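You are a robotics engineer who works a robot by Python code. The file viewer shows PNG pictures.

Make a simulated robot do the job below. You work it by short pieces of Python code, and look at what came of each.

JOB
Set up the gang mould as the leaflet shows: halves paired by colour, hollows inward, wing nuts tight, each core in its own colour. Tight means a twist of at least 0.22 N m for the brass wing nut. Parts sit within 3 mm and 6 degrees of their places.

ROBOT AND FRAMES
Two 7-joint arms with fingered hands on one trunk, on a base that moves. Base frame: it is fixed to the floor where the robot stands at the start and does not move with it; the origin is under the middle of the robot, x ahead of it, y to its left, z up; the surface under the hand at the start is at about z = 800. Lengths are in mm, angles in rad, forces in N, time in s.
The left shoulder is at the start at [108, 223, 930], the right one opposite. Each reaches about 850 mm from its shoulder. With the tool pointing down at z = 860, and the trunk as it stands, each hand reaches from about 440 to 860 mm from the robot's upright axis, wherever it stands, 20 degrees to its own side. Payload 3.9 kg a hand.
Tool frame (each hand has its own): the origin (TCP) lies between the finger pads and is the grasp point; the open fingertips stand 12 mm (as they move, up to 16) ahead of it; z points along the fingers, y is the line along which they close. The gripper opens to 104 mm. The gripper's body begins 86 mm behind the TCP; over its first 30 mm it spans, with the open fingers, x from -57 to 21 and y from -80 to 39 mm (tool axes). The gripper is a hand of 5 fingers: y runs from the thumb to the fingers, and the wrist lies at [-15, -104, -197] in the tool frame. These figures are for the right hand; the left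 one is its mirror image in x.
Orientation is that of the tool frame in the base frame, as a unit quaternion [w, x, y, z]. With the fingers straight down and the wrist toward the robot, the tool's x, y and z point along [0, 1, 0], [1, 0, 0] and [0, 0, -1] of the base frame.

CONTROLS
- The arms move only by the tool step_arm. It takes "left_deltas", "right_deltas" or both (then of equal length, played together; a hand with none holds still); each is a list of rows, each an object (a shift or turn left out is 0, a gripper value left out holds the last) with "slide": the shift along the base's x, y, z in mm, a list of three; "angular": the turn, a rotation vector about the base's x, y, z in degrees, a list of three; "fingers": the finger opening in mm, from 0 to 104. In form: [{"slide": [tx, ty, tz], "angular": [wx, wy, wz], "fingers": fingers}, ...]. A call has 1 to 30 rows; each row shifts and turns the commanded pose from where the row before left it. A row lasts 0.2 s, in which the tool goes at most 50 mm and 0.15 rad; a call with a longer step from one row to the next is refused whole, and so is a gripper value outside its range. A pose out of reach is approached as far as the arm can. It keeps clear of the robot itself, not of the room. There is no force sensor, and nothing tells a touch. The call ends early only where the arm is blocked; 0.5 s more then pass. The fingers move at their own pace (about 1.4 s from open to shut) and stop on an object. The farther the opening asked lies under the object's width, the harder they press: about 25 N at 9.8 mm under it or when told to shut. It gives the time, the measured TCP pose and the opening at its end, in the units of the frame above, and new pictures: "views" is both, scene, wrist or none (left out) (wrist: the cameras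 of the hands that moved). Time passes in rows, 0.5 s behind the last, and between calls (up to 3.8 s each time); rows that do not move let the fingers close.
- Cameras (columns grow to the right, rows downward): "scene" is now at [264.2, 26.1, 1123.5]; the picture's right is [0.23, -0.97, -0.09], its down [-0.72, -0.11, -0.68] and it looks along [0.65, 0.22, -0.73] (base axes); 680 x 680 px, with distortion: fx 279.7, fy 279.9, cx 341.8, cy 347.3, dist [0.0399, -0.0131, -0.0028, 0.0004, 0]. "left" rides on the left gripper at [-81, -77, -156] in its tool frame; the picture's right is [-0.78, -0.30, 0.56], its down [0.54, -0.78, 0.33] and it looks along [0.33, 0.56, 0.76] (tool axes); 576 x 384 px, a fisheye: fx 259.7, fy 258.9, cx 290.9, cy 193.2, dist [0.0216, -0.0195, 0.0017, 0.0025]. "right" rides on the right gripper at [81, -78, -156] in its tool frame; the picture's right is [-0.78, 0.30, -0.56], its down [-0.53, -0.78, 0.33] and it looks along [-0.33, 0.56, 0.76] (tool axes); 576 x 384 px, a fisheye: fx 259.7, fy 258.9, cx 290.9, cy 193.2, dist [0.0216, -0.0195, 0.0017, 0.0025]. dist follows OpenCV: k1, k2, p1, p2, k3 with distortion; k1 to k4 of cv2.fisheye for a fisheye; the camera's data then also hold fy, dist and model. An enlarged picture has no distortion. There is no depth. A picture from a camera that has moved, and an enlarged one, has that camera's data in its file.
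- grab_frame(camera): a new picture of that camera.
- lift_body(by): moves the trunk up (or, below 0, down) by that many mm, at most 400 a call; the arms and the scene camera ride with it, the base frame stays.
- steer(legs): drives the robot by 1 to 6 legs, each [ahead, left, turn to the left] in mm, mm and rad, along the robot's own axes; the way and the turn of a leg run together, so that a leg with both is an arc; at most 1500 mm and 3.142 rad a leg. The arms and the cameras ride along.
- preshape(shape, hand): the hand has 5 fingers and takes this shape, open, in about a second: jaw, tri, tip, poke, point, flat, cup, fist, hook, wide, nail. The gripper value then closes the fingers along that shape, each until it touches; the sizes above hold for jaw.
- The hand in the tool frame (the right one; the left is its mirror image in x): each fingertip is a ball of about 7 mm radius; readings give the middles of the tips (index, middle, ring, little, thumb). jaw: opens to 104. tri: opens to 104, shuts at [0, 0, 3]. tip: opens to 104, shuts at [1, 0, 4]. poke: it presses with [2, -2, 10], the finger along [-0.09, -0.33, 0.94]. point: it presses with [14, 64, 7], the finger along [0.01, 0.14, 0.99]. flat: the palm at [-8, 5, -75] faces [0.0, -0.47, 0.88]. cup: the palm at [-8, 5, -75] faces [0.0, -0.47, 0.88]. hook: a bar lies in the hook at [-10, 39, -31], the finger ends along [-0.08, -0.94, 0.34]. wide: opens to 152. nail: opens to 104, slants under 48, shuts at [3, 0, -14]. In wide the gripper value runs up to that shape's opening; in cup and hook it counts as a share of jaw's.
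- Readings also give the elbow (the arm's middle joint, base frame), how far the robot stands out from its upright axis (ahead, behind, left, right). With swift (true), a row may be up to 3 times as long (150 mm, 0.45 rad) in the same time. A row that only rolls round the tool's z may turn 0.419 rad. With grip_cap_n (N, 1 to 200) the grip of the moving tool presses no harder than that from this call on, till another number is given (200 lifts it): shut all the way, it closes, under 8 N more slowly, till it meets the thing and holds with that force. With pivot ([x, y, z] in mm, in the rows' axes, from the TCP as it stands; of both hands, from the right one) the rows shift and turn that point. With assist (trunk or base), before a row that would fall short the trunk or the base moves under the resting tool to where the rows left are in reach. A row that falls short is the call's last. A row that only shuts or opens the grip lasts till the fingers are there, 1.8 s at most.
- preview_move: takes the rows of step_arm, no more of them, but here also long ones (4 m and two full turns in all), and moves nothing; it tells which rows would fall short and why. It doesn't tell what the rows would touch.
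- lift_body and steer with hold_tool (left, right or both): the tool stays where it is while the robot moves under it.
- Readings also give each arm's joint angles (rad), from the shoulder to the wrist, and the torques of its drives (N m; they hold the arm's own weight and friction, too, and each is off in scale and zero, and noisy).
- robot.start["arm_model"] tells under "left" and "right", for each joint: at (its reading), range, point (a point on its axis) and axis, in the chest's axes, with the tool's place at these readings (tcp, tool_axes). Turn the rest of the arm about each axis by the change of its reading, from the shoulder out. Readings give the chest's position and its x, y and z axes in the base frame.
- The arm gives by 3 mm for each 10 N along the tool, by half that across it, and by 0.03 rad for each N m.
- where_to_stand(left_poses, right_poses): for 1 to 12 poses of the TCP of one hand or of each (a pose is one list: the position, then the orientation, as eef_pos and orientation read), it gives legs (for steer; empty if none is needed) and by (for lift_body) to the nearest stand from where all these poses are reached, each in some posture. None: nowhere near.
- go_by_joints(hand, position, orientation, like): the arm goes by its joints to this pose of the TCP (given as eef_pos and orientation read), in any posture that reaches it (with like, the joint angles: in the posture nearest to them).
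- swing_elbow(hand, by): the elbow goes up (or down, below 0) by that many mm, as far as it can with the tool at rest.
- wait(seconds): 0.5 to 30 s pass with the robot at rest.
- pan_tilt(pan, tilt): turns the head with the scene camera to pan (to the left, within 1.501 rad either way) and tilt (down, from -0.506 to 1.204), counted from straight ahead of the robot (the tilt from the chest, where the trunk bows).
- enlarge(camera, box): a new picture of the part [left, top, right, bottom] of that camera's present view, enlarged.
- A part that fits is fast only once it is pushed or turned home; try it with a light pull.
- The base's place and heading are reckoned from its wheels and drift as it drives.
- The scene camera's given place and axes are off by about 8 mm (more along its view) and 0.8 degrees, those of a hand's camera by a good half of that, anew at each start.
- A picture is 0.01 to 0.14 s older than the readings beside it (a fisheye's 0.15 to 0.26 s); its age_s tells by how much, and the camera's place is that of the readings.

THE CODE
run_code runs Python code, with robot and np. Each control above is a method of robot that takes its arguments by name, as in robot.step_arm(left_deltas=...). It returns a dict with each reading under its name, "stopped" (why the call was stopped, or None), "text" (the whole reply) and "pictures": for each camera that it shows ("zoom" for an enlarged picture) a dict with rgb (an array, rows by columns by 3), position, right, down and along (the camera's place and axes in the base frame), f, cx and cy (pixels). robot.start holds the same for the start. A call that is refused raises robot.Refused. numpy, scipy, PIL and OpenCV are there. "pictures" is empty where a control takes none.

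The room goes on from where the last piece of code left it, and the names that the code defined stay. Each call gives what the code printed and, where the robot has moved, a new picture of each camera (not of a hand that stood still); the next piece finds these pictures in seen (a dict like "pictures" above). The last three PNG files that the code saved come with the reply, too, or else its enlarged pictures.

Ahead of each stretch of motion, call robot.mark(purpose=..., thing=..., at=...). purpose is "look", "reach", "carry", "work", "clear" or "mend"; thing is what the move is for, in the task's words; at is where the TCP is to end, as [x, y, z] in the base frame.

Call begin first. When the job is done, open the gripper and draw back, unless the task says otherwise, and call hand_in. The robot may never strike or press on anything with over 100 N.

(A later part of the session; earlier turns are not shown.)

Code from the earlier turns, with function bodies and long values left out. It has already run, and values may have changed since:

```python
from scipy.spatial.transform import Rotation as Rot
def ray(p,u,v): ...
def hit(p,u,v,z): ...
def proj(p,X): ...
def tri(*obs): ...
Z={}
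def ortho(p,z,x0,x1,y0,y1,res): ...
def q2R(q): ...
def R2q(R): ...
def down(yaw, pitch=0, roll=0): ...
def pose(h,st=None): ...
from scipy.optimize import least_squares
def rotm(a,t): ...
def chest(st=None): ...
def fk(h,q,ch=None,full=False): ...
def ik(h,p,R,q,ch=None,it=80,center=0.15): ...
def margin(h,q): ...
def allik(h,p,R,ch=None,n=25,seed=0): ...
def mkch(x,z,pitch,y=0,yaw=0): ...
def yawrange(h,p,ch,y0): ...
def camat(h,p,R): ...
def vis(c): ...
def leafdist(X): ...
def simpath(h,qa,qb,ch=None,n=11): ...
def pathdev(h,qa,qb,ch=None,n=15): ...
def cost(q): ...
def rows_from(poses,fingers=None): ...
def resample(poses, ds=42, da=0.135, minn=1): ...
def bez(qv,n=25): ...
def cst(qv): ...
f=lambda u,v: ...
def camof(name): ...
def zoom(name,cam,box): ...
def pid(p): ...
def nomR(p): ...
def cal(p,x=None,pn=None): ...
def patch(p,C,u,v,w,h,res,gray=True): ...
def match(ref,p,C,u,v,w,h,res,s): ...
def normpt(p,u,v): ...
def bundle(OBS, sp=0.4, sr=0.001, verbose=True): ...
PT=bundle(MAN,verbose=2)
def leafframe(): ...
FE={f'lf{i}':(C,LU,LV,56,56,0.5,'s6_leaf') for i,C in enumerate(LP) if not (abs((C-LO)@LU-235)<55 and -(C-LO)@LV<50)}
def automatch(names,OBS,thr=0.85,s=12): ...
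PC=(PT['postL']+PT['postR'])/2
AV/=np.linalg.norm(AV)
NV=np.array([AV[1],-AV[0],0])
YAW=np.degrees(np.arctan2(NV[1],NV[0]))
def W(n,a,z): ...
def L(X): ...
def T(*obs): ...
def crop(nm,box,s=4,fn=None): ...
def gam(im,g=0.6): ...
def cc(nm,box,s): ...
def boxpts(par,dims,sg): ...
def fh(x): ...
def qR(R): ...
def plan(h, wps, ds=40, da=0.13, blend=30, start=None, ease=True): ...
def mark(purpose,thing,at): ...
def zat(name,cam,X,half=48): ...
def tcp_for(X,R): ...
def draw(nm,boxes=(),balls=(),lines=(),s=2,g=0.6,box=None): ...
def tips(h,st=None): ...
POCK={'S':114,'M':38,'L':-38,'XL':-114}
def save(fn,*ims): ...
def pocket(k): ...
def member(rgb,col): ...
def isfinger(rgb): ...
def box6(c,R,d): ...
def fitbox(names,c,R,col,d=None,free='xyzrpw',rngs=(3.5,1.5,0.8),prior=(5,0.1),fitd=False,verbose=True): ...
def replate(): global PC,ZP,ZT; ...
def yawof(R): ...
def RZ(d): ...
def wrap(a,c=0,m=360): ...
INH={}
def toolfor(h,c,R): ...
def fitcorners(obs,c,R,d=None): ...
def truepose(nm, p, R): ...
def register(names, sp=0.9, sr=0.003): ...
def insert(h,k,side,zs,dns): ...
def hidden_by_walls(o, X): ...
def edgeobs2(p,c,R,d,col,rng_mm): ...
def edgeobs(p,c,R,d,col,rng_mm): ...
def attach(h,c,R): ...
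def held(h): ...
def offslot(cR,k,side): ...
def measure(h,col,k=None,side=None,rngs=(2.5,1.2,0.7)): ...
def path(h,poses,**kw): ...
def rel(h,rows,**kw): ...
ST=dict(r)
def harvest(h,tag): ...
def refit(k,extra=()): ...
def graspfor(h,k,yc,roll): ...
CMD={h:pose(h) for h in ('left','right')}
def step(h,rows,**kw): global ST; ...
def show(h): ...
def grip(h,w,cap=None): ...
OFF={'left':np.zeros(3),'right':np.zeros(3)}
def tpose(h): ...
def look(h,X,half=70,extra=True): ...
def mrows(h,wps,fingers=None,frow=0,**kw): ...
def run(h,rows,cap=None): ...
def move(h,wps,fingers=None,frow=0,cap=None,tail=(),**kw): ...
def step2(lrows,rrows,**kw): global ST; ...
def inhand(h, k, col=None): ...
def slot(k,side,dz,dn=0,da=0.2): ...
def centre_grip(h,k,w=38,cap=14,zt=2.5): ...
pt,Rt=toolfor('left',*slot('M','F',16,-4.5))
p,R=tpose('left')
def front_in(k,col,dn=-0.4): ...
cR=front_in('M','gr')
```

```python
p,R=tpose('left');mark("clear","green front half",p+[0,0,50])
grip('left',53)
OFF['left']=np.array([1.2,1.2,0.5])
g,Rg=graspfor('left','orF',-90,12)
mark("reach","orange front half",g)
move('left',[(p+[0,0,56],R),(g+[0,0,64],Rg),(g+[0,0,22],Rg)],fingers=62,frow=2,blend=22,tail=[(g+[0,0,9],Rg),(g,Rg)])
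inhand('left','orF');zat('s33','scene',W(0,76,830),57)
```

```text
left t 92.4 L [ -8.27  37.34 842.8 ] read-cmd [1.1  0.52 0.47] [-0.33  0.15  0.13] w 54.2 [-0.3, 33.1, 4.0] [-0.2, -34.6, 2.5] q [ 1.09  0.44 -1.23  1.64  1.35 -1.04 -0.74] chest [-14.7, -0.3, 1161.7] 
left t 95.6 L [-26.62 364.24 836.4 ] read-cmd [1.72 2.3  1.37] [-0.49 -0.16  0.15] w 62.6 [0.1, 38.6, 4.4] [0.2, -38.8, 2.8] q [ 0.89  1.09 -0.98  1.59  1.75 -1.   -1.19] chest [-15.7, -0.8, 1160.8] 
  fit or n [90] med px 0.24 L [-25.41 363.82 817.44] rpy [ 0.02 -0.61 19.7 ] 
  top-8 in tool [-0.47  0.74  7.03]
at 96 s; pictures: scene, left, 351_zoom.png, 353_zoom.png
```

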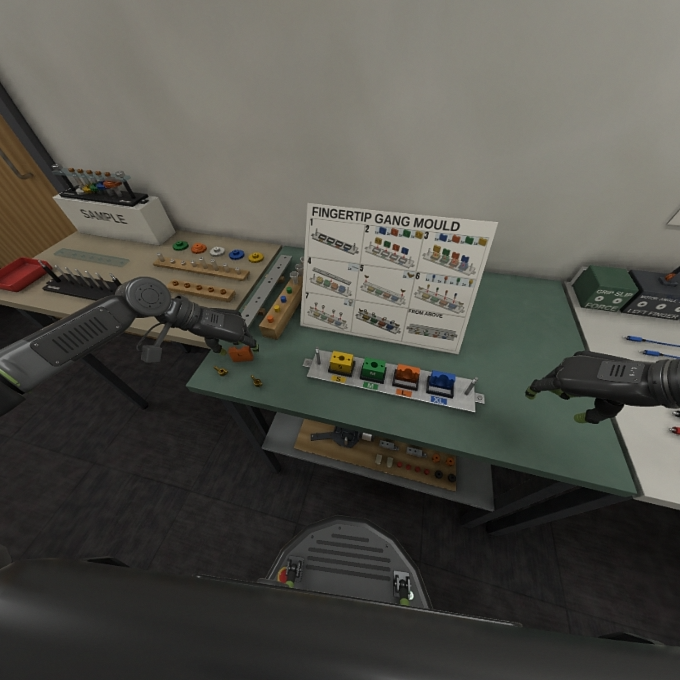

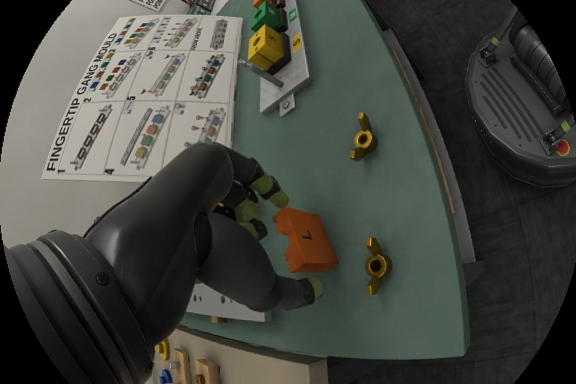

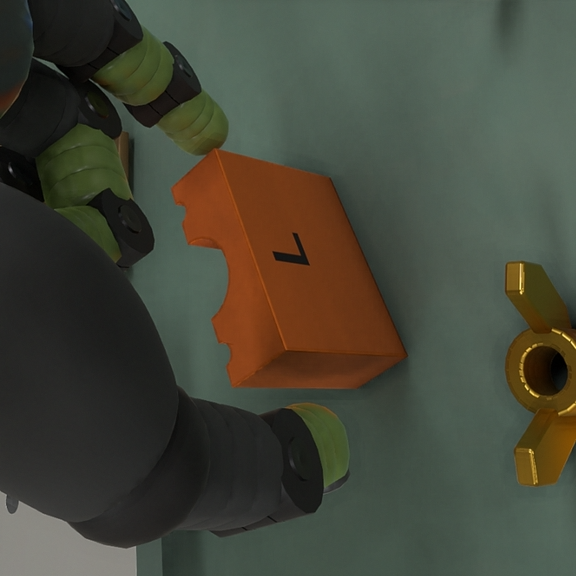

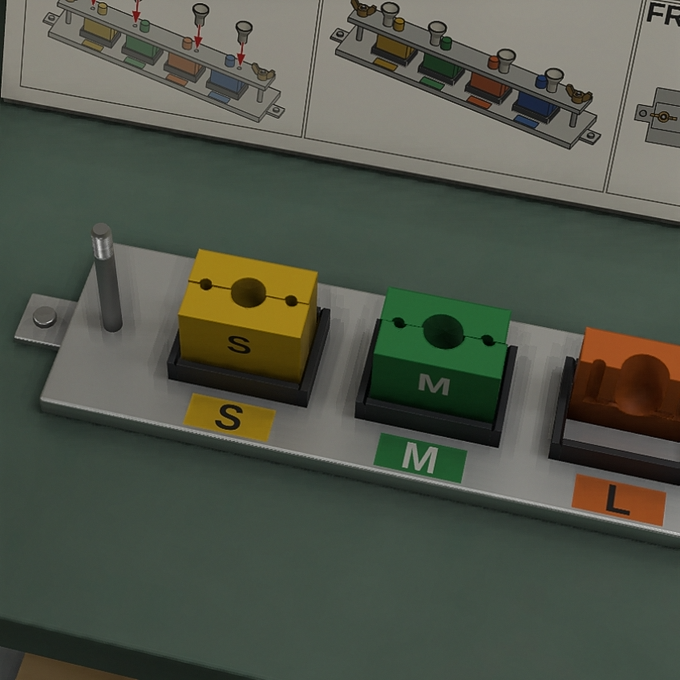

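```python
zoom('l33_n1','left',[318,88,414,184]);zoom('l33_n2','left',[328,218,424,314]);zoom('l33_a','left',[170,20,330,180]);zoom('l33_b','left',[80,40,240,200]);zoom('l33_bar','left',[170,260,290,380])
zat('s33_n','scene',[435,290,810],57)
register(['l33_n1','l33_n2','l33_a','l33_b','l33_bar','s33','s33_n'])
centre_grip('left','orF')
OFF['left']=np.array([-0.5,1.5,0.])
pt,Rt=toolfor('left',*slot('L','F',16,-5));p,R=tpose('left')
mark("carry","orange front half",toolfor('left',*slot('L','F',0))[0])
move('left',[(p+[0,0,48],R),(W(-48,172,886),Rt),(pt-NV*32+AV*30+[0,0,14],Rt),(pt-NV*12+[0,0,6],Rt)],blend=24,tail=[(pt-NV*3+[0,0,2],Rt),(pt,Rt)])
cR=measure('left','or','L','F',rngs=(3,1.5,1,0.7))
```

```text
reg left pts 50 edges 22 corr [ 3.66 -4.05 -2.05 -0.4   0.21 -2.34] med 0.14
  reg scene pts 2 edges 97 corr [ 0.12 -0.7   0.09 -0.07 -0.02  0.02] med 0.11
left t 96.9 L [-26.24 365.1  830.5 ] read-cmd [ 1.83  3.64 -0.91] [-0.36 -0.14  0.05] w 42.1 [0.2, 27.4, 4.3] [0.2, -29.4, 3.6] q [ 0.89  1.08 -0.98  1.58  1.75 -1.   -1.19] chest [-15.7, -0.9, 1160.8] 
  fit or n [73] med px 0.3 L [-26.06 361.6  820.94] rpy [ 0.44 -0.64 19.71] 
  top-8 in tool [-0.47  3.38 -2.57]
left t 101.0 L [ -9.36 -35.45 856.4 ] read-cmd [2.04 0.04 0.28] [-0.63  0.25  0.1 ] w 42.1 [0.2, 27.4, 4.3] [0.8, -30.0, 3.3] q [ 1.13  0.27 -1.26  1.57  1.29 -1.06 -0.62] chest [-15.6, -1.8, 1160.6] 
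  reg left pts 5 edges 146 corr [ 1.47 -1.25 -0.15 -0.05  1.1  -0.53] med 0.12
  reg scene pts 25 edges 124 corr [ 0.12 -0.71  0.37 -0.07 -0.01  0.08] med 0.12
  true-read [0.56 0.76 0.32] true-cmd [2.6 0.8 0.6]
  fit or n [74, 48] med px 0.08 L [-10.23 -35.75 845.96] rpy [-0.46 -0.04 -0.38] 
  off slot [-2.03  2.05 15.36] rot [-0.46 -0.03 -0.38]
at 101 s; pictures: scene, left, m35.png
```

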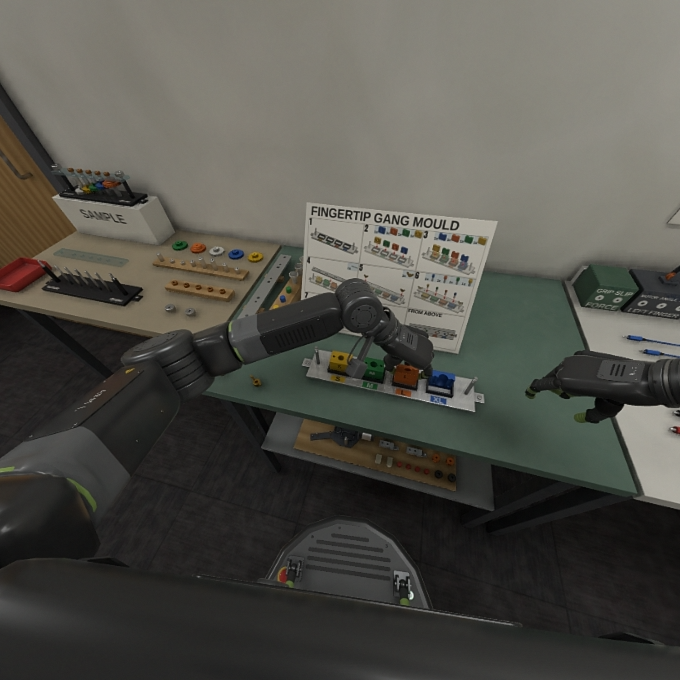

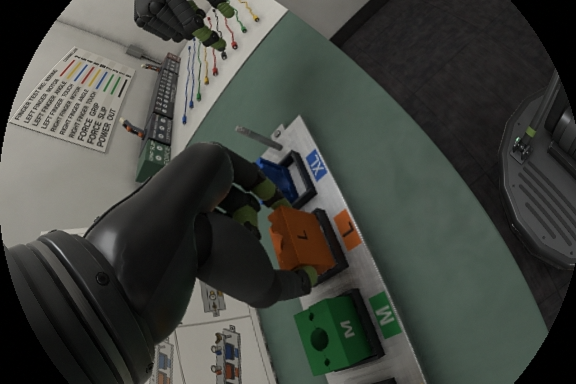

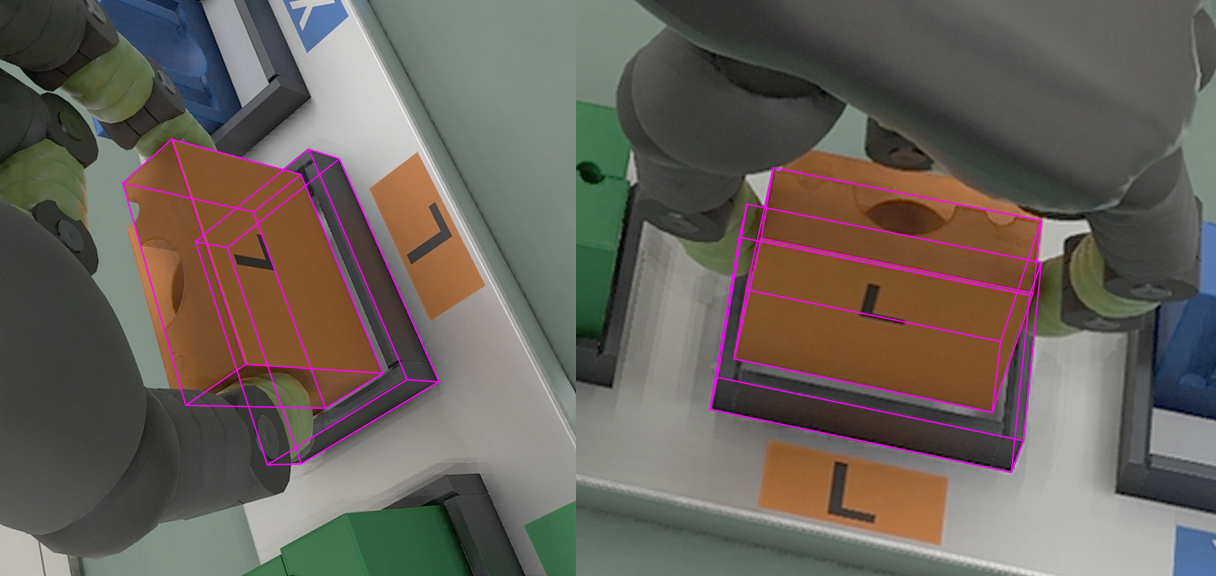

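```python
def front_in(k,col,dn=-0.4):
    insert('left',k,'F',[15,14.5,12,9.5,7],[dn-0.6,dn,dn,dn,dn])
    cR=measure('left',col,k,'F');o=L(cR[0])-L(slot(k,'F',0)[0])
    if o[2]<9.3:
        d=np.clip(-o[:2],-1,1)*0.6;z=-(o[2]+0.4)
        rel('left',[(d[0],d[1],z*0.4),(0,0,z*0.4),(0,0,z*0.2)])
        cR=measure('left',col,k,'F')
    return cR
cR=front_in('L','or',dn=-0.5)
```

```text
left t 102.5 L [ -9.4  -38.69 848.1 ] read-cmd [ 0.33 -0.83  0.33] [-0.22  0.    0.05] w 42.1 [0.2, 27.4, 4.3] [-0.2, -28.9, 2.7] q [ 1.12  0.25 -1.27  1.56  1.27 -1.05 -0.62] chest [-15.6, -1.9, 1160.6] 
  reg left pts 5 edges 138 corr [ 3.86 -2.87 -1.67 -0.64 -0.21 -1.49] med 0.13
  reg scene pts 25 edges 114 corr [ 0.14 -0.69  0.32 -0.07 -0.01  0.09] med 0.13
  true-read [-0.51 -0.21  1.92] true-cmd [-0.18 -1.05  2.25]
  fit or n [48, 32] med px 0.34 L [ -9.43 -37.89 838.63] rpy [ 0.12 -2.29  0.29] 
  off slot [-1.23 -0.09  8.03] rot [ 0.13 -2.29  0.3 ]
left t 103.2 L [ -7.38 -37.29 840.4 ] read-cmd [1.93 0.3  1.06] [-0.22  0.    0.05] w 42.0 [0.2, 27.4, 4.3] [-0.2, -28.9, 2.7] q [ 1.11  0.25 -1.27  1.54  1.27 -1.04 -0.63] chest [-15.8, -1.9, 1160.6] 
  reg left pts 5 edges 137 corr [ 2.9  -1.51 -2.48  0.52 -0.15 -1.95] med 0.16
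  reg scene pts 26 edges 110 corr [ 0.05 -0.59  0.26 -0.08 -0.01 -0.  ] med 0.1
  true-read [-1.41  0.8   1.18] true-cmd [0.52 1.1  2.24]
  fit or n [44, 27] med px 0.18 L [ -8.52 -37.6  831.61] rpy [-0.04 -0.38  0.36] 
  off slot [-0.32  0.2   1.02] rot [-0.04 -0.38  0.36]
at 103 s; pictures: scene, left, m36.png, m37.png
```

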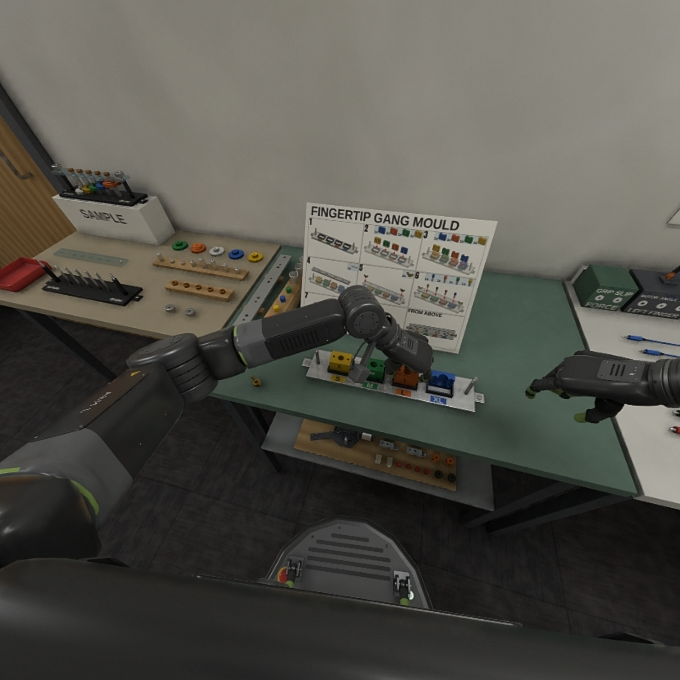

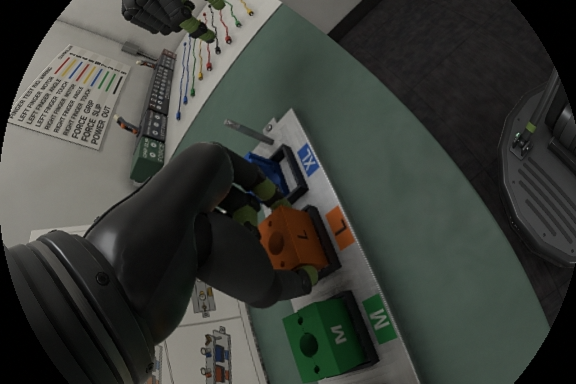

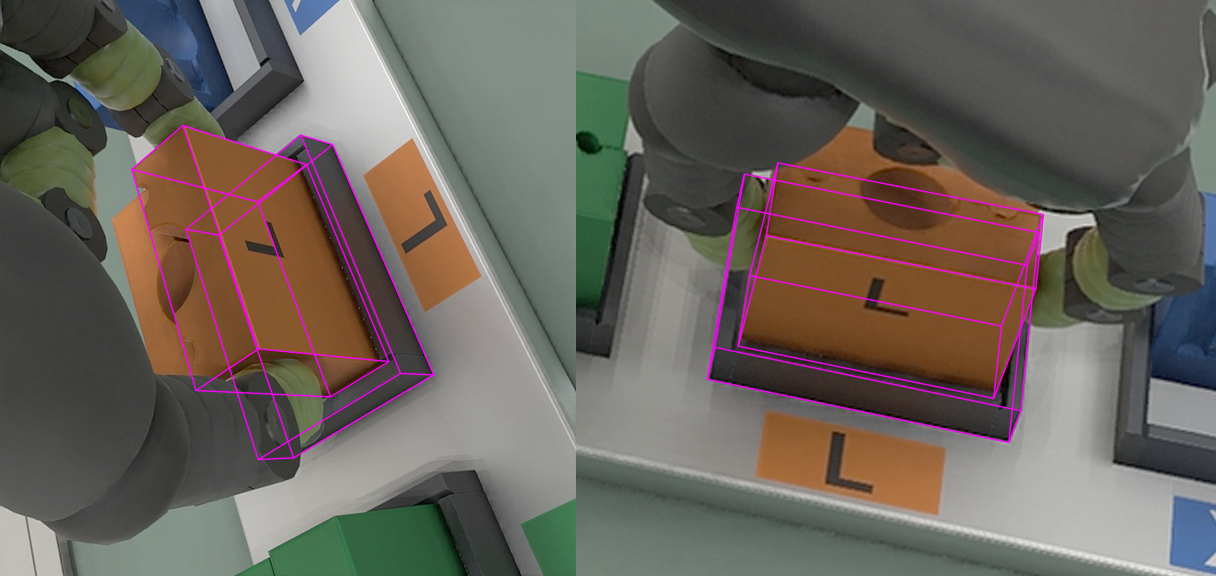

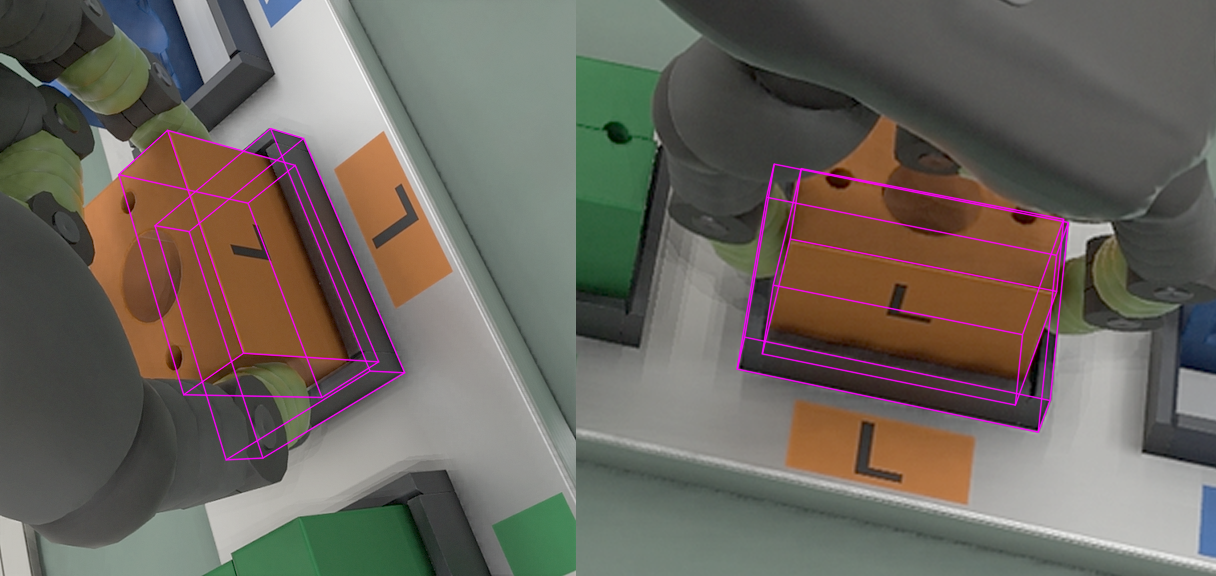

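```python
zoom('s37_rack','scene',[215,235,330,350])
save('a4.png',gam(Z['s6_rack']['rgb']),gam(Z['l_rack']['rgb']))
save('a5.png',gam(Z['l33_n1']['rgb']),gam(Z['l33_n2']['rgb']))
save('a6.png',gam(Z['s33_n']['rgb']),gam(Z['l33_bar']['rgb']))
```

```text
at 103 s; pictures: a4.png, a5.png, a6.png
```

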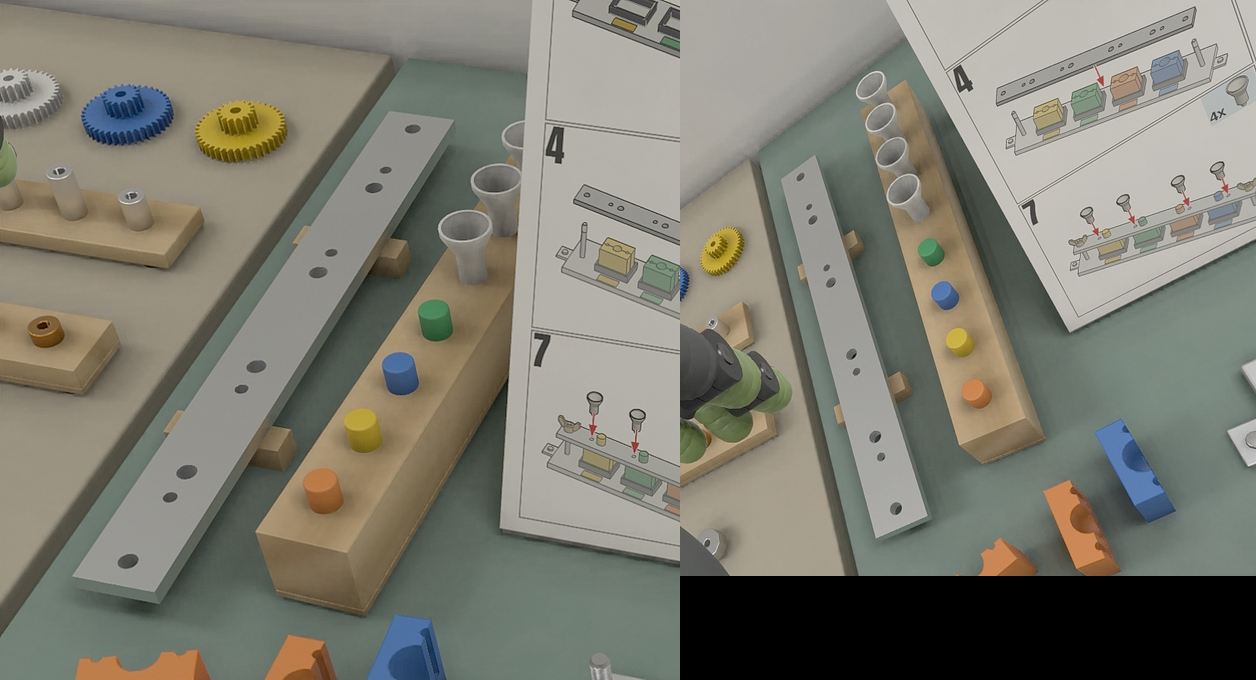

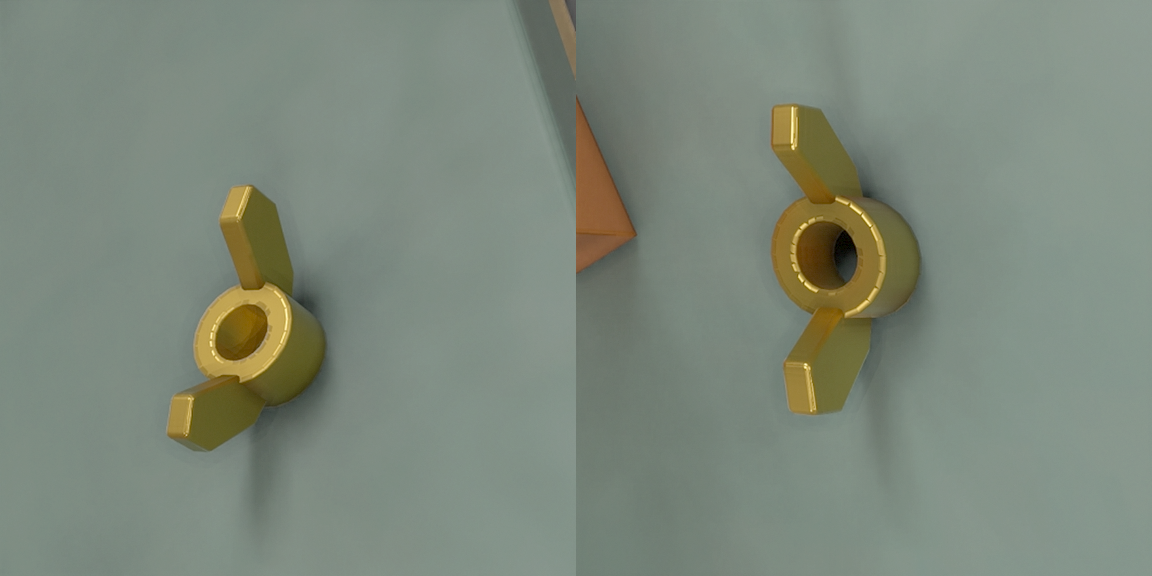

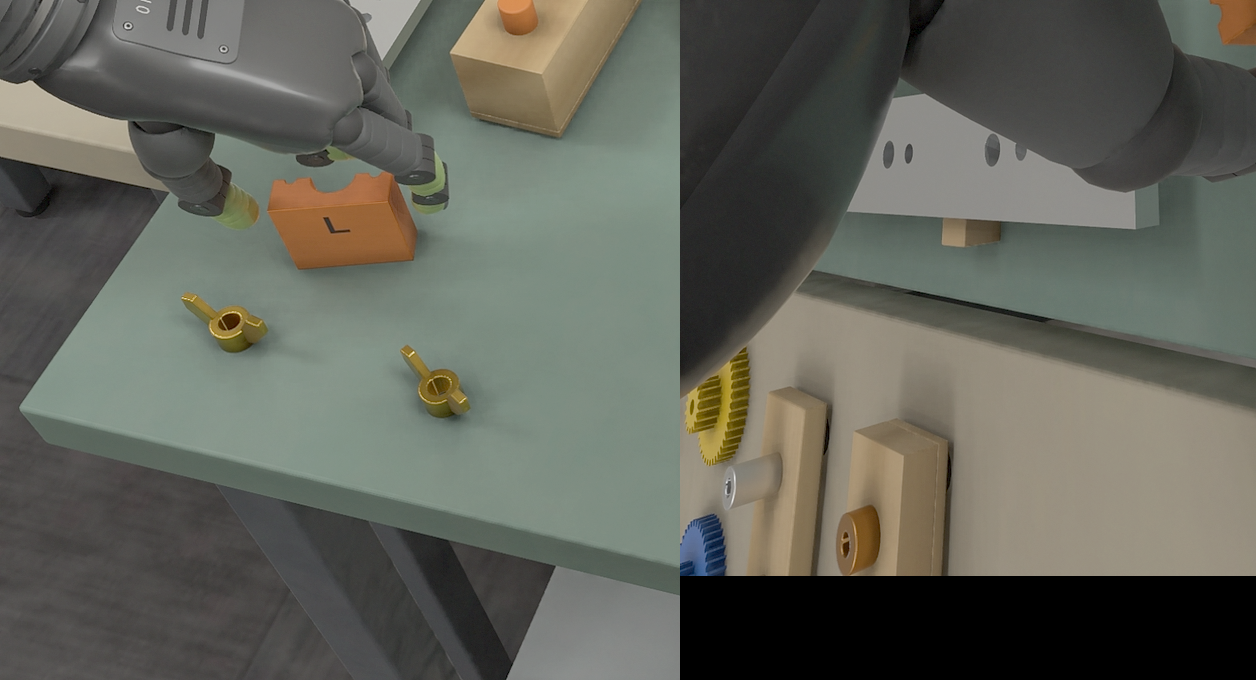

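```python
f=lambda u,v:(575-u,575-v)
M2={'barN':[('s6_rack',128,561),('l_rack',216,509),('s_rack',108,517),('s2_parts',260,72),('l14_x1',195,523)],
'barF':[('s6_rack',413,129),('l_rack',120,177),('s_rack',501,118),('a',101,278)],
'barH1':[('s6_rack',186,472),('l_rack',195,437),('s_rack',196,427)],'barh1':[('s6_rack',170,497),('l_rack',201,457),('s_rack',172,452)],
'barH2':[('s6_rack',256,367),('l_rack',171,354),('s_rack',296,326)],'barH3':[('s6_rack',318,273),('l_rack',151,283),('s_rack',380,241)],
'barNL':[('s6_rack',73,576),('l_rack',196,537),('s_rack',45,533)],'barNR':[('s6_rack',155,591),('l_rack',247,515),('s_rack',129,550)],'barNRb':[('s6_rack',160,603),('l_rack',252,521),('s_rack',135,565)],
'cor':[('s6_rack',321,480),('l_rack',295,394),('s_rack',319,425)],'cye':[('s6_rack',361,419),('l_rack',278,342),('s_rack',377,363)],'cbl':[('s6_rack',398,362),('l_rack',263,295),('s_rack',432,307)],'cgr':[('s6_rack',434,309),('l_rack',249,250),('s_rack',482,256)],
'f1':[('s6_rack',465,227),('l_rack',224,189),('s_rack',525,171),('a',211,293)],'f2':[('s6_rack',497,180),('l_rack',212,153),('a',200,252)],'f3':[('l_rack',200,118),('a',188,215),('r4_a',*f(310,185))],'f4':[('l_rack',191,85),('a',177,181),('r4_a',*f(375,195))],
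'rackNL':[('s6_rack',256,531),('l_rack',278,443),('s_rack',239,483)],'rackNR':[('s6_rack',347,551),('l_rack',340,418),('s_rack',334,507)],'rackFR':[('a',215,175),('r4_a',*f(402,248))],
'blk1':[('s6_rack',287,448),('l_rack',226,388),('s_rack',306,407)],'blk2':[('s6_rack',400,258),('l_rack',180,245),('s_rack',471,232)],
'n1':[('l33_n1',242,333),('s33_n',438,386),('s2_parts',246,372),('s_left',274,416)],'n2':[('l33_n2',251,256),('s33_n',228,321),('s2_parts',98,241),('s_left',96,335)],
'n1a':[('l33_n1',237,203),('s33_n',408,351),('s2_parts',229,326),('s_left',246,376)],'n1b':[('l33_n1',180,416),('s33_n',461,400),('s2_parts',258,400),('s_left',287,437)],
'n2a':[('l33_n2',209,128),('s33_n',254,322),('s2_parts',115,250),('s_left',108,334)],'n2b':[('l33_n2',222,387),('s33_n',189,297),('s2_parts',76,210),('s_left',57,305)]}
G2={}
for k,ob in M2.items():
    X,e=T(*ob);G2[k]=L(X);print(k,X,L(X),e)
print('leaf',{k:L(PT[k]) for k in PT if k.startswith('leaf')})
cb=cal('r4_a')
for nm,uv in [('near L',(341,351)),('near R',(372,353)),('far L',(329,334)),('rack far bottom',(391,325)),('stand far',(264,320))]: print(nm,L(hit(cb,*f(*uv),ZT)))
```

```text
barN [550.48 316.43 822.77] [ 34.9  386.62 822.77] [17.2, 20.1, 13.9, 15.3, 65.5]
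barF [898.84 290.34 822.57] [383.45 410.2  822.57] [0.6, 0.7, 0.5, 0.4]
barH1 [616.54 329.24 822.52] [ 98.48 408.68 822.52] [0.1, 0.2, 0.2]
barh1 [599.95 331.38 822.41] [ 81.75 408.43 822.41] [0.1, 0.2, 0.2]
barH2 [692.08 318.9  822.29] [174.72 409.14 822.29] [0.2, 0.2, 0.4]
barH3 [765.66 308.01 823.09] [249.1  408.81 823.09] [0.1, 0.6, 0.5]
barNL [549.44 359.09 820.7 ] [ 27.83 428.7  820.7 ] [0.3, 0.5, 0.8]
barNR [544.43 319.61 821.1 ] [ 28.47 388.91 821.1 ] [0.1, 0.2, 0.2]
barNRb [542.86 319.43 814.42] [ 26.94 388.51 814.42] [0.7, 1.3, 0.6]
cor [581.59 247.74 858.05] [ 75.45 323.04 858.05] [1.1, 2.1, 1.3]
cye [620.41 240.45 858.58] [114.91 321.33 858.58] [1.2, 2.0, 0.9]
cbl [659.29 233.01 858.67] [154.45 319.48 858.67] [1.3, 2.3, 1.2]
cgr [698.84 225.36 858.53] [194.68 317.51 858.53] [0.9, 1.8, 1.0]
f1 [743.64 217.77 873.87] [240.11 316.35 873.87] [0.2, 0.4, 0.4, 0.8]
f2 [781.44 210.07 874.46] [278.62 314.1  874.46] [0.6, 0.6, 0.3]
f3 [820.4  203.05 875.75] [318.17 312.67 875.75] [1.0, 1.2, 1.9]
f4 [859.11 195.29 875.51] [357.6  310.48 875.51] [0.7, 1.0, 1.7]
rackNL [565.09 275.39 842.34] [ 55.19 348.07 842.34] [0.2, 0.6, 0.6]
rackNR [558.46 234.51 840.97] [ 54.42 306.66 840.97] [1.2, 0.6, 0.6]
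rackFR [874.06 169.97 848.53] [375.99 287.54 848.53] [2.7, 2.7]
blk1 [642.68 292.64 815.94] [129.55 376.15 815.94] [2.3, 2.4, 0.8]
blk2 [791.7  272.76 814.14] [279.88 377.6  814.14] [1.2, 2.8, 1.7]
n1 [418.39 243.39 810.65] [-85.49 295.58 810.65] [0.4, 0.3, 0.4, 0.2]
n2 [439.48 337.13 809.79] [-77.9  391.37 809.79] [0.3, 0.6, 0.7, 1.1]
n1a [411.98 243.64 839.87] [-91.87 294.92 839.87] [9.2, 3.3, 2.9, 5.3]
n1b [425.13 242.52 794.41] [-78.69 295.68 794.41] [12.1, 3.5, 4.6, 6.2]
n2a [434.87 321.6  818.78] [-80.27 375.34 818.78] [0.3, 0.3, 0.7, 0.4]
n2b [443.55 352.1  819.14] [-76.   406.77 819.14] [0.2, 0.1, 0.4, 0.2]
leaf {'leafBL': array([115.11, 262.15, 804.86]), 'leafTL': array([ 264.66,  262.46, 1064.63]), 'leafBR': array([ 115.91, -157.79,  805.53]), 'leafTR': array([ 264.8 , -157.43, 1065.96])}
near L [347.13 229.38 800.6 ]
near R [364.23 232.7  800.6 ]
far L [343.93 273.17 800.6 ]
rack far bottom [385.51 323.18 800.6 ]
stand far [308.22 293.98 800.6 ]
at 103 s; pictures: none, as the robot has not moved
```

```python
c14=cal('L14')
for uv in [(405,130),(415,165),(440,190),(475,204),(515,195),(545,160),(552,120),(535,75)]:
    print(uv,[hit(c14,*uv,z)[:2].round() for z in (60,150,220)])
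X,e=T(('s6_base',267,290),('b',325,525));print('screw on base',X,e)
X,e=T(('s6_base',381,333),('b',453,504));print('screw on base',X,e)
print('shelf',L(T(('S0',265,496),('S1',107,532),('S2',403,500),('S6',262,447))[0]),L(T(('S1',443,474),('S3',305,513),('S6',494,510))[0]))
def stand(nb,ab,th,x=-15,z=1161,pit=2.9):
    b=W(nb,ab,0);hd=YAW+th;o=RZ(hd).apply([x,0,z]);return mkch(b[0]+o[0],o[2],pit,b[1]+o[1],hd)
def dn_(psi,pit=0,roll=0): return down(psi+YAW,pit,roll)
SEED=np.array([1.1,0.7,-1.2,1.6,1.4,-1.1,-0.6])
def test(ch,items):
    for nm,h,p,R in items:
        q,e,a=ik(h,W(*p),R,SEED,ch);pts=fk(h,q,ch,True)[2]
        seg=np.array([pts[3]+(pts[5]-pts[3])*t for t in np.linspace(0,1,12)])
        print(f'{nm:10s}',h[0],'err',round(e),'margin',round(margin(h,q),2),q,'elbow',L(pts[3]).round(),'forearm-leaf',leafdist(seg).min().round())
BL,BR,TL=PT['leafBL'],PT['leafBR'],PT['leafTL'];e1=BR-BL;e2=TL-BL
items=[('blue','left',(346,221,835),dn_(-86,0,4)),('blue up','left',(346,240,905),dn_(-100,-12,4)),('XL','left',(-8,-114,845),dn_(-90,0,4)),('bar pick','left',(212,409,822),dn_(-90)),('bar put','left',(0,0,860),dn_(0)),('bar put','left',(0,0,860),dn_(-180)),
('core1','left',(75,323,852),dn_(-90)),('f4','left',(358,310,868),dn_(-60)),('S fun','left',(0,130,885),dn_(-120)),('XL fun','left',(0,-130,885),dn_(-60)),('n1','right',(-85,296,812),dn_(0)),('n2','right',(-78,391,812),dn_(0)),('postL','right',(0,172,880),dn_(20)),('postR','right',(0,-172,880),dn_(0))]
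test(stand(-379,150,-47),items)
```

```text
(405, 130) [array([  93., -328.]), array([ 115., -274.]), array([ 132., -233.])]
(415, 165) [array([ 213., -207.]), array([ 224., -165.]), array([ 233., -132.])]
(440, 190) [array([253., -61.]), array([261., -32.]), array([267.,  -9.])]
(475, 204) [array([233.,  87.]), array([242., 103.]), array([250., 115.])]
(515, 195) [array([132., 207.]), array([151., 212.]), array([165., 215.])]
(545, 160) [array([-35., 261.]), array([ -2., 261.]), array([ 25., 260.])]
(552, 120) [array([-194.,  238.]), array([-146.,  240.]), array([-108.,  242.])]
(535, 75) [array([-359.,  122.]), array([-296.,  134.]), array([-246.,  144.])]
screw on base [218.68  36.94 247.67] [0.5, 0.5]
screw on base [ 187.2  -119.8   243.55] [0.7, 0.7]
shelf [-97.6  390.68 351.52] [-101.36 -391.9   355.68]
blue       l err 0 margin 0.78 [ 0.38  1.15 -0.14  1.11  1.67 -1.22 -1.17] elbow [  60.  442. 1038.] forearm-leaf 92.0
blue up    l err 0 margin 0.46 [ 0.58  1.18 -0.12  0.87  1.88 -1.55 -1.52] elbow [  75.  431. 1059.] forearm-leaf 135.0
XL         l err 0 margin 0.5 [ 1.01  0.75 -1.22  2.01  0.81 -1.11  0.45] elbow [  96.  275. 1021.] forearm-leaf 124.0
bar pick   l err 0 margin 0.43 [ 1.9   2.   -2.14  1.42  2.19 -1.15 -1.55] elbow [ -54.  575. 1116.] forearm-leaf 251.0
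bar put    l err 0 margin 0.16 [ 1.56  0.63 -1.9   2.27  0.91 -1.85  2.49] elbow [ 117.  206. 1136.] forearm-leaf 164.0
bar put    l err 0 margin 0.53 [ 1.22  0.85 -1.34  1.73  1.95 -1.48 -1.51] elbow [ 116.  287. 1073.] forearm-leaf 133.0
core1      l err 0 margin 0.37 [ 1.44  2.2  -1.89  2.13  2.09 -0.75 -1.22] elbow [-118.  601. 1186.] forearm-leaf 219.0
f4         l err 0 margin 0.59 [ 0.9   1.6  -1.22  1.2   2.27 -0.78 -0.95] elbow [  46.  501. 1160.] forearm-leaf 155.0
S fun      l err 0 margin 0.18 [ 0.71  1.63 -0.99  2.33  1.82 -0.77 -0.77] elbow [  44.  503. 1168.] forearm-leaf 182.0
XL fun     l err 0 margin 0.47 [ 1.28  0.68 -1.43  2.04  0.72 -1.34  1.16] elbow [ 111.  231. 1073.] forearm-leaf 137.0
n1         r err 67 margin 0.0 [-0.08 -0.4  -1.48  1.58 -0.53 -1.51  0.5 ] elbow [-444.  107.  868.] forearm-leaf 361.0
n2         r err 174 margin 0.0 [-0.36 -0.4  -1.54  1.31 -0.79 -1.37  0.53] elbow [-499.  165.  889.] forearm-leaf 406.0
postL      r err 0 margin 0.07 [ 1.22 -0.33 -1.58  1.62  0.75 -1.24  0.8 ] elbow [-244. -138. 1042.] forearm-leaf 316.0
postR      r err 0 margin 0.72 [ 1.24  0.32 -1.33  1.63  0.93 -1.11  0.47] elbow [-386. -294. 1045.] forearm-leaf 328.0
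at 103 s; pictures: none, as the robot has not moved
```

```python
p,R=tpose('left');mark("clear","orange front half",p+[0,0,70])
grip('left',53)
move('left',[(p+[0,0,40],R),(W(0,10,925),dn_(-95,0,6))],blend=25)
zat('s38','scene',W(0,-38,830),57)
def drive(bx,by,hd,hold=None):
    global ST
    x,y,h=ST['robot x, y, heading'];th=np.radians(hd)-h;d=Rot.from_euler('z',-h).apply([bx-x,by-y,0])[:2]
    V=np.eye(2) if abs(th)<1e-4 else np.array([[np.sin(th),np.cos(th)-1],[1-np.cos(th),np.sin(th)]])/th
    t=np.linalg.solve(V,d);leg=[float(t[0]),float(t[1]),float(th)];print('leg',leg)
    r=robot.steer(legs=[leg],**({'hold_tool':hold} if hold else {}));ST=dict(r);print(r['text'])
    for h_ in CMD:CMD[h_]=pose(h_);OFF[h_]=np.zeros(3)
b=W(-379,150,0)
mark("reach","blue front half behind the leaflet",W(346,221,835))
drive(b[0],b[1],YAW-47,hold='left')
r=robot.pan_tilt(pan=0.72,tilt=0.95);ST=dict(r)
```

```text
left t 104.7 L [ -7.11 -37.76 840.6 ] read-cmd [ 2.13 -0.2   1.26] [-0.22  0.    0.05] w 53.2 [-0.1, 34.5, 3.3] [-0.1, -34.2, 4.0] q [ 1.11  0.25 -1.27  1.54  1.27 -1.04 -0.63] chest [-15.6, -1.9, 1160.6] 
left t 106.0 L [  2.18  10.95 922.9 ] read-cmd [2.81 1.73 0.14] [-0.45  0.28  0.36] w 53.0 [-0.1, 34.5, 3.3] [-0.1, -34.2, 4.0] q [ 1.24  0.31 -1.15  1.5   1.55 -1.27 -0.77] chest [-15.5, -1.7, 1160.6] 
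leg [30.466719889531422, 180.9707140266684, -0.9646155317013784]
time_s: 114.1
left_eef_pos: [462.2, -52.5, 922.4]
left_orientation: [0.008, 0.992, -0.118, 0.053]
left_width: 53.0
left_shape: tip
left_fingertips: [[-0.1, 34.5, 3.3], [9.3, -4.0, -48.3], [24.4, -7.4, -54.7], [35.5, -7.9, -62.1], [-0.1, -34.2, 4.0]]
left_joint angles: [0.976, 1.197, -1.019, 2.402, 1.086, -1.101, 0.314]
left_joint torques: [8.7, 7.51, 7.37, 2.19, -0.38, 0.58, -0.05]
left_elbow: [617.8, 317.9, 1086.6]
right_eef_pos: [39.8, -339.0, 922.1]
right_orientation: [0.064, 0.679, 0.729, -0.057]
right_width: 58.6
right_shape: tip
right_fingertips: [[-0.5, 35.7, 4.1], [-9.2, -4.3, -47.1], [-24.2, -7.1, -56.2], [-37.0, -8.4, -62.2], [-0.1, -36.7, 3.1]]
right_joint angles: [1.421, 1.627, -1.52, 2.185, 1.714, -0.803, -0.639]
right_joint torques: [5.26, 2.69, 6.23, 0.95, 0.06, 0.97, 0.04]
right_elbow: [-332.4, -187.2, 1161.9]
trunk travel left (down, up): [-276.0, 115.0]
robot x, y, heading: [108.1, 140.9, -0.977]
stands out: [414.0, 381.0, 592.0, 617.0]
chest position: [99.0, 154.9, 1162.3]
chest axes: [[0.5603, -0.8268, -0.0487], [0.8278, 0.561, 0.0002], [0.0272, -0.0404, 0.9988]]
head pan, tilt: [0.099, 0.85]
at 116 s; pictures: scene, right, left, 406_zoom.png
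```

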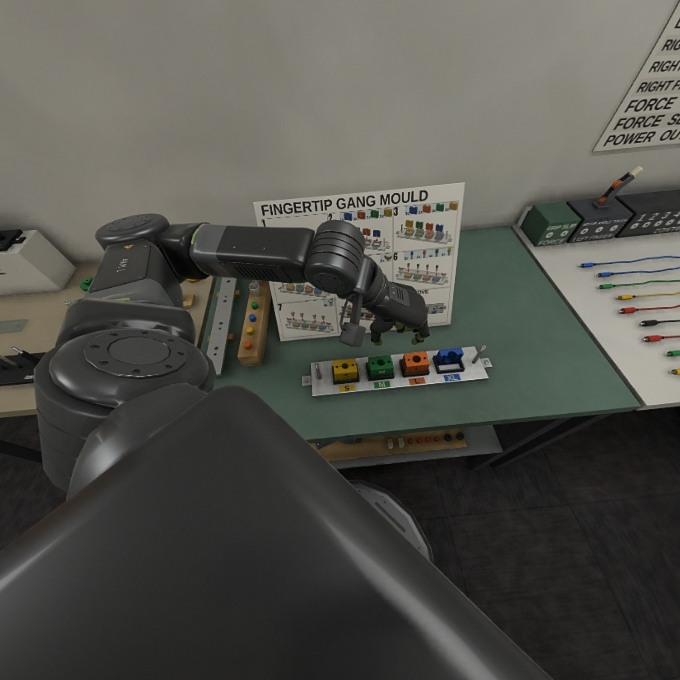

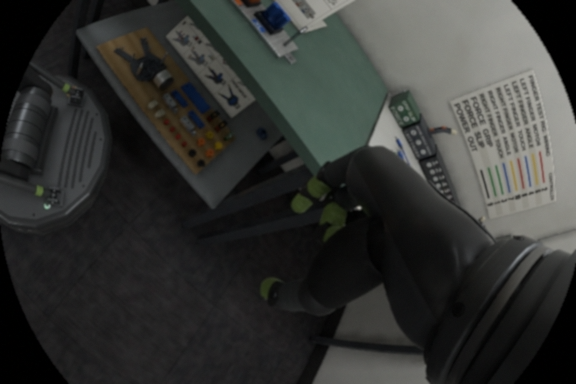

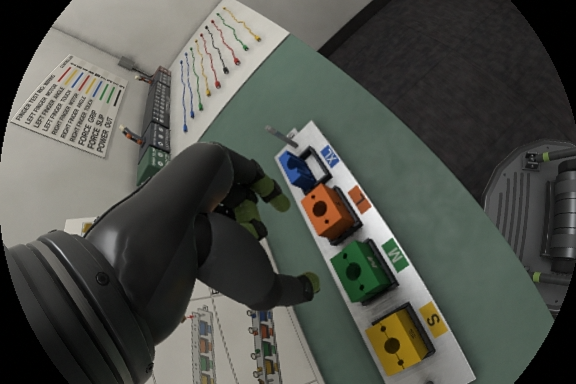

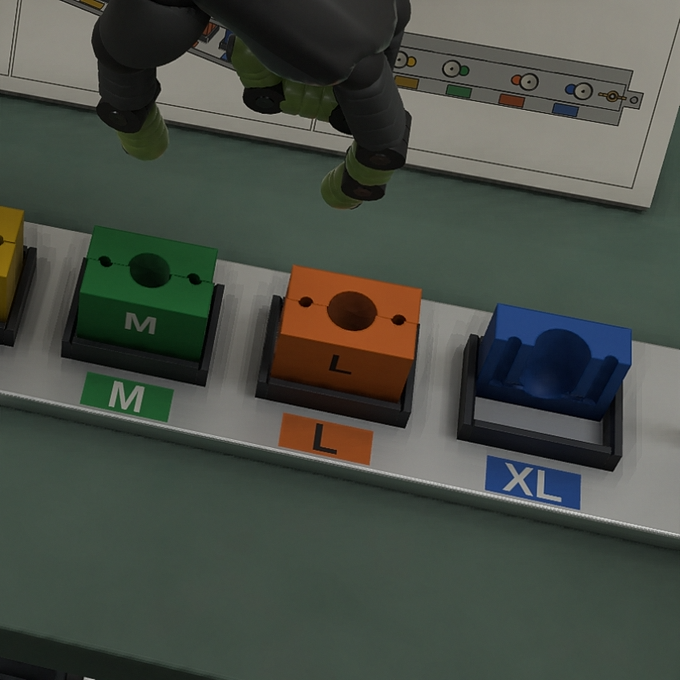

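```python
def shiftmap(dx,dy,dth,dz=0):
    global PC,AV,NV,YAW,ZP,ZT,BL,BR,TL,e1,e2
    Rm=RZ(dth);c=PC.copy();F_=lambda X:c+Rm.apply(np.array(X)-c)+[dx,dy,dz]
    for k in PT:PT[k]=F_(PT[k])
    for k,f_ in FE.items():FE[k]=(F_(f_[0]),Rm.apply(f_[1]),Rm.apply(f_[2]))+tuple(f_[3:])
    PC=PC+[dx,dy,0];AV=Rm.apply(AV);NV=Rm.apply(NV);YAW+=dth;ZP+=dz;ZT+=dz
    BL,BR,TL=PT['leafBL'],PT['leafBR'],PT['leafTL'];e1=BR-BL;e2=TL-BL
def reloc(names,s=50,use=None):
    for it in range(2):
        O={};automatch(names,O,s=s if it==0 else 14,thr=0.88);ob=[(k,o) for k in O for o in O[k] if k in PT]
        cams=sorted({Z[o[0]]['cam'] for k,o in ob});res={}
        for cs in [[c] for c in cams]+[use or cams]:
            oo=[(k,o) for k,o in ob if Z[o[0]]['cam'] in cs];ps={n:cal(n,pn=BIAS.get(Z[n]['cam'],np.zeros(6))) for n in names}
            def fun(x):return np.concatenate([(proj(ps[o[0]],PC+RZ(x[2]).apply(PT[k]-PC)+[x[0],x[1],0])[0]-o[1:3])*np.linalg.norm(PT[k]-ps[o[0]]['position'])/ps[o[0]]['f'] for k,o in oo])
            s_=least_squares(fun,np.zeros(3),loss='soft_l1');print(cs,len(oo),s_.x,'rms mm',np.sqrt((s_.fun**2).mean()).round(2))
        shiftmap(*s_.x)
BIAS={'scene':np.array([0.13e-3,-0.63e-3,0.3e-3,-0.08,-0.02,0.03])}
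zoom('s40_a','scene',[295,315,410,430]);zoom('s40_b','scene',[390,305,505,420]);zoom('s40_c','scene',[250,180,470,400]);zoom('s40_d','scene',[200,270,315,385])
zoom('l40_a','left',[270,120,450,300]);zoom('l40_b','left',[320,230,480,384]);zoom('l40_c','left',[160,270,300,384])
reloc(['s40_a','s40_b','s40_c','s40_d','l40_a','l40_b','l40_c'])
print(PC,YAW)
save('a7.png',draw('s40_a',[pocket(k) for k in POCK],[(PT['postL'],4)],s=1),draw('l40_a',[pocket(k) for k in POCK],[(PT['postR'],4)],s=1))
```

```text
['left'] 3 [-0.76 -2.82 -0.8 ] rms mm 0.13
['scene'] 30 [-2.05 -3.69 -0.75] rms mm 0.07
['left', 'scene'] 33 [-1.9  -3.53 -0.79] rms mm 0.37
['left'] 3 [ 1.14  0.7  -0.02] rms mm 0.14
['scene'] 34 [-0.14 -0.15  0.04] rms mm 0.09
['left', 'scene'] 37 [-0.01 -0.05  0.01] rms mm 0.36
[459.18 -64.92   0.  ] -8.934504318233222
at 116 s; pictures: a7.png
```

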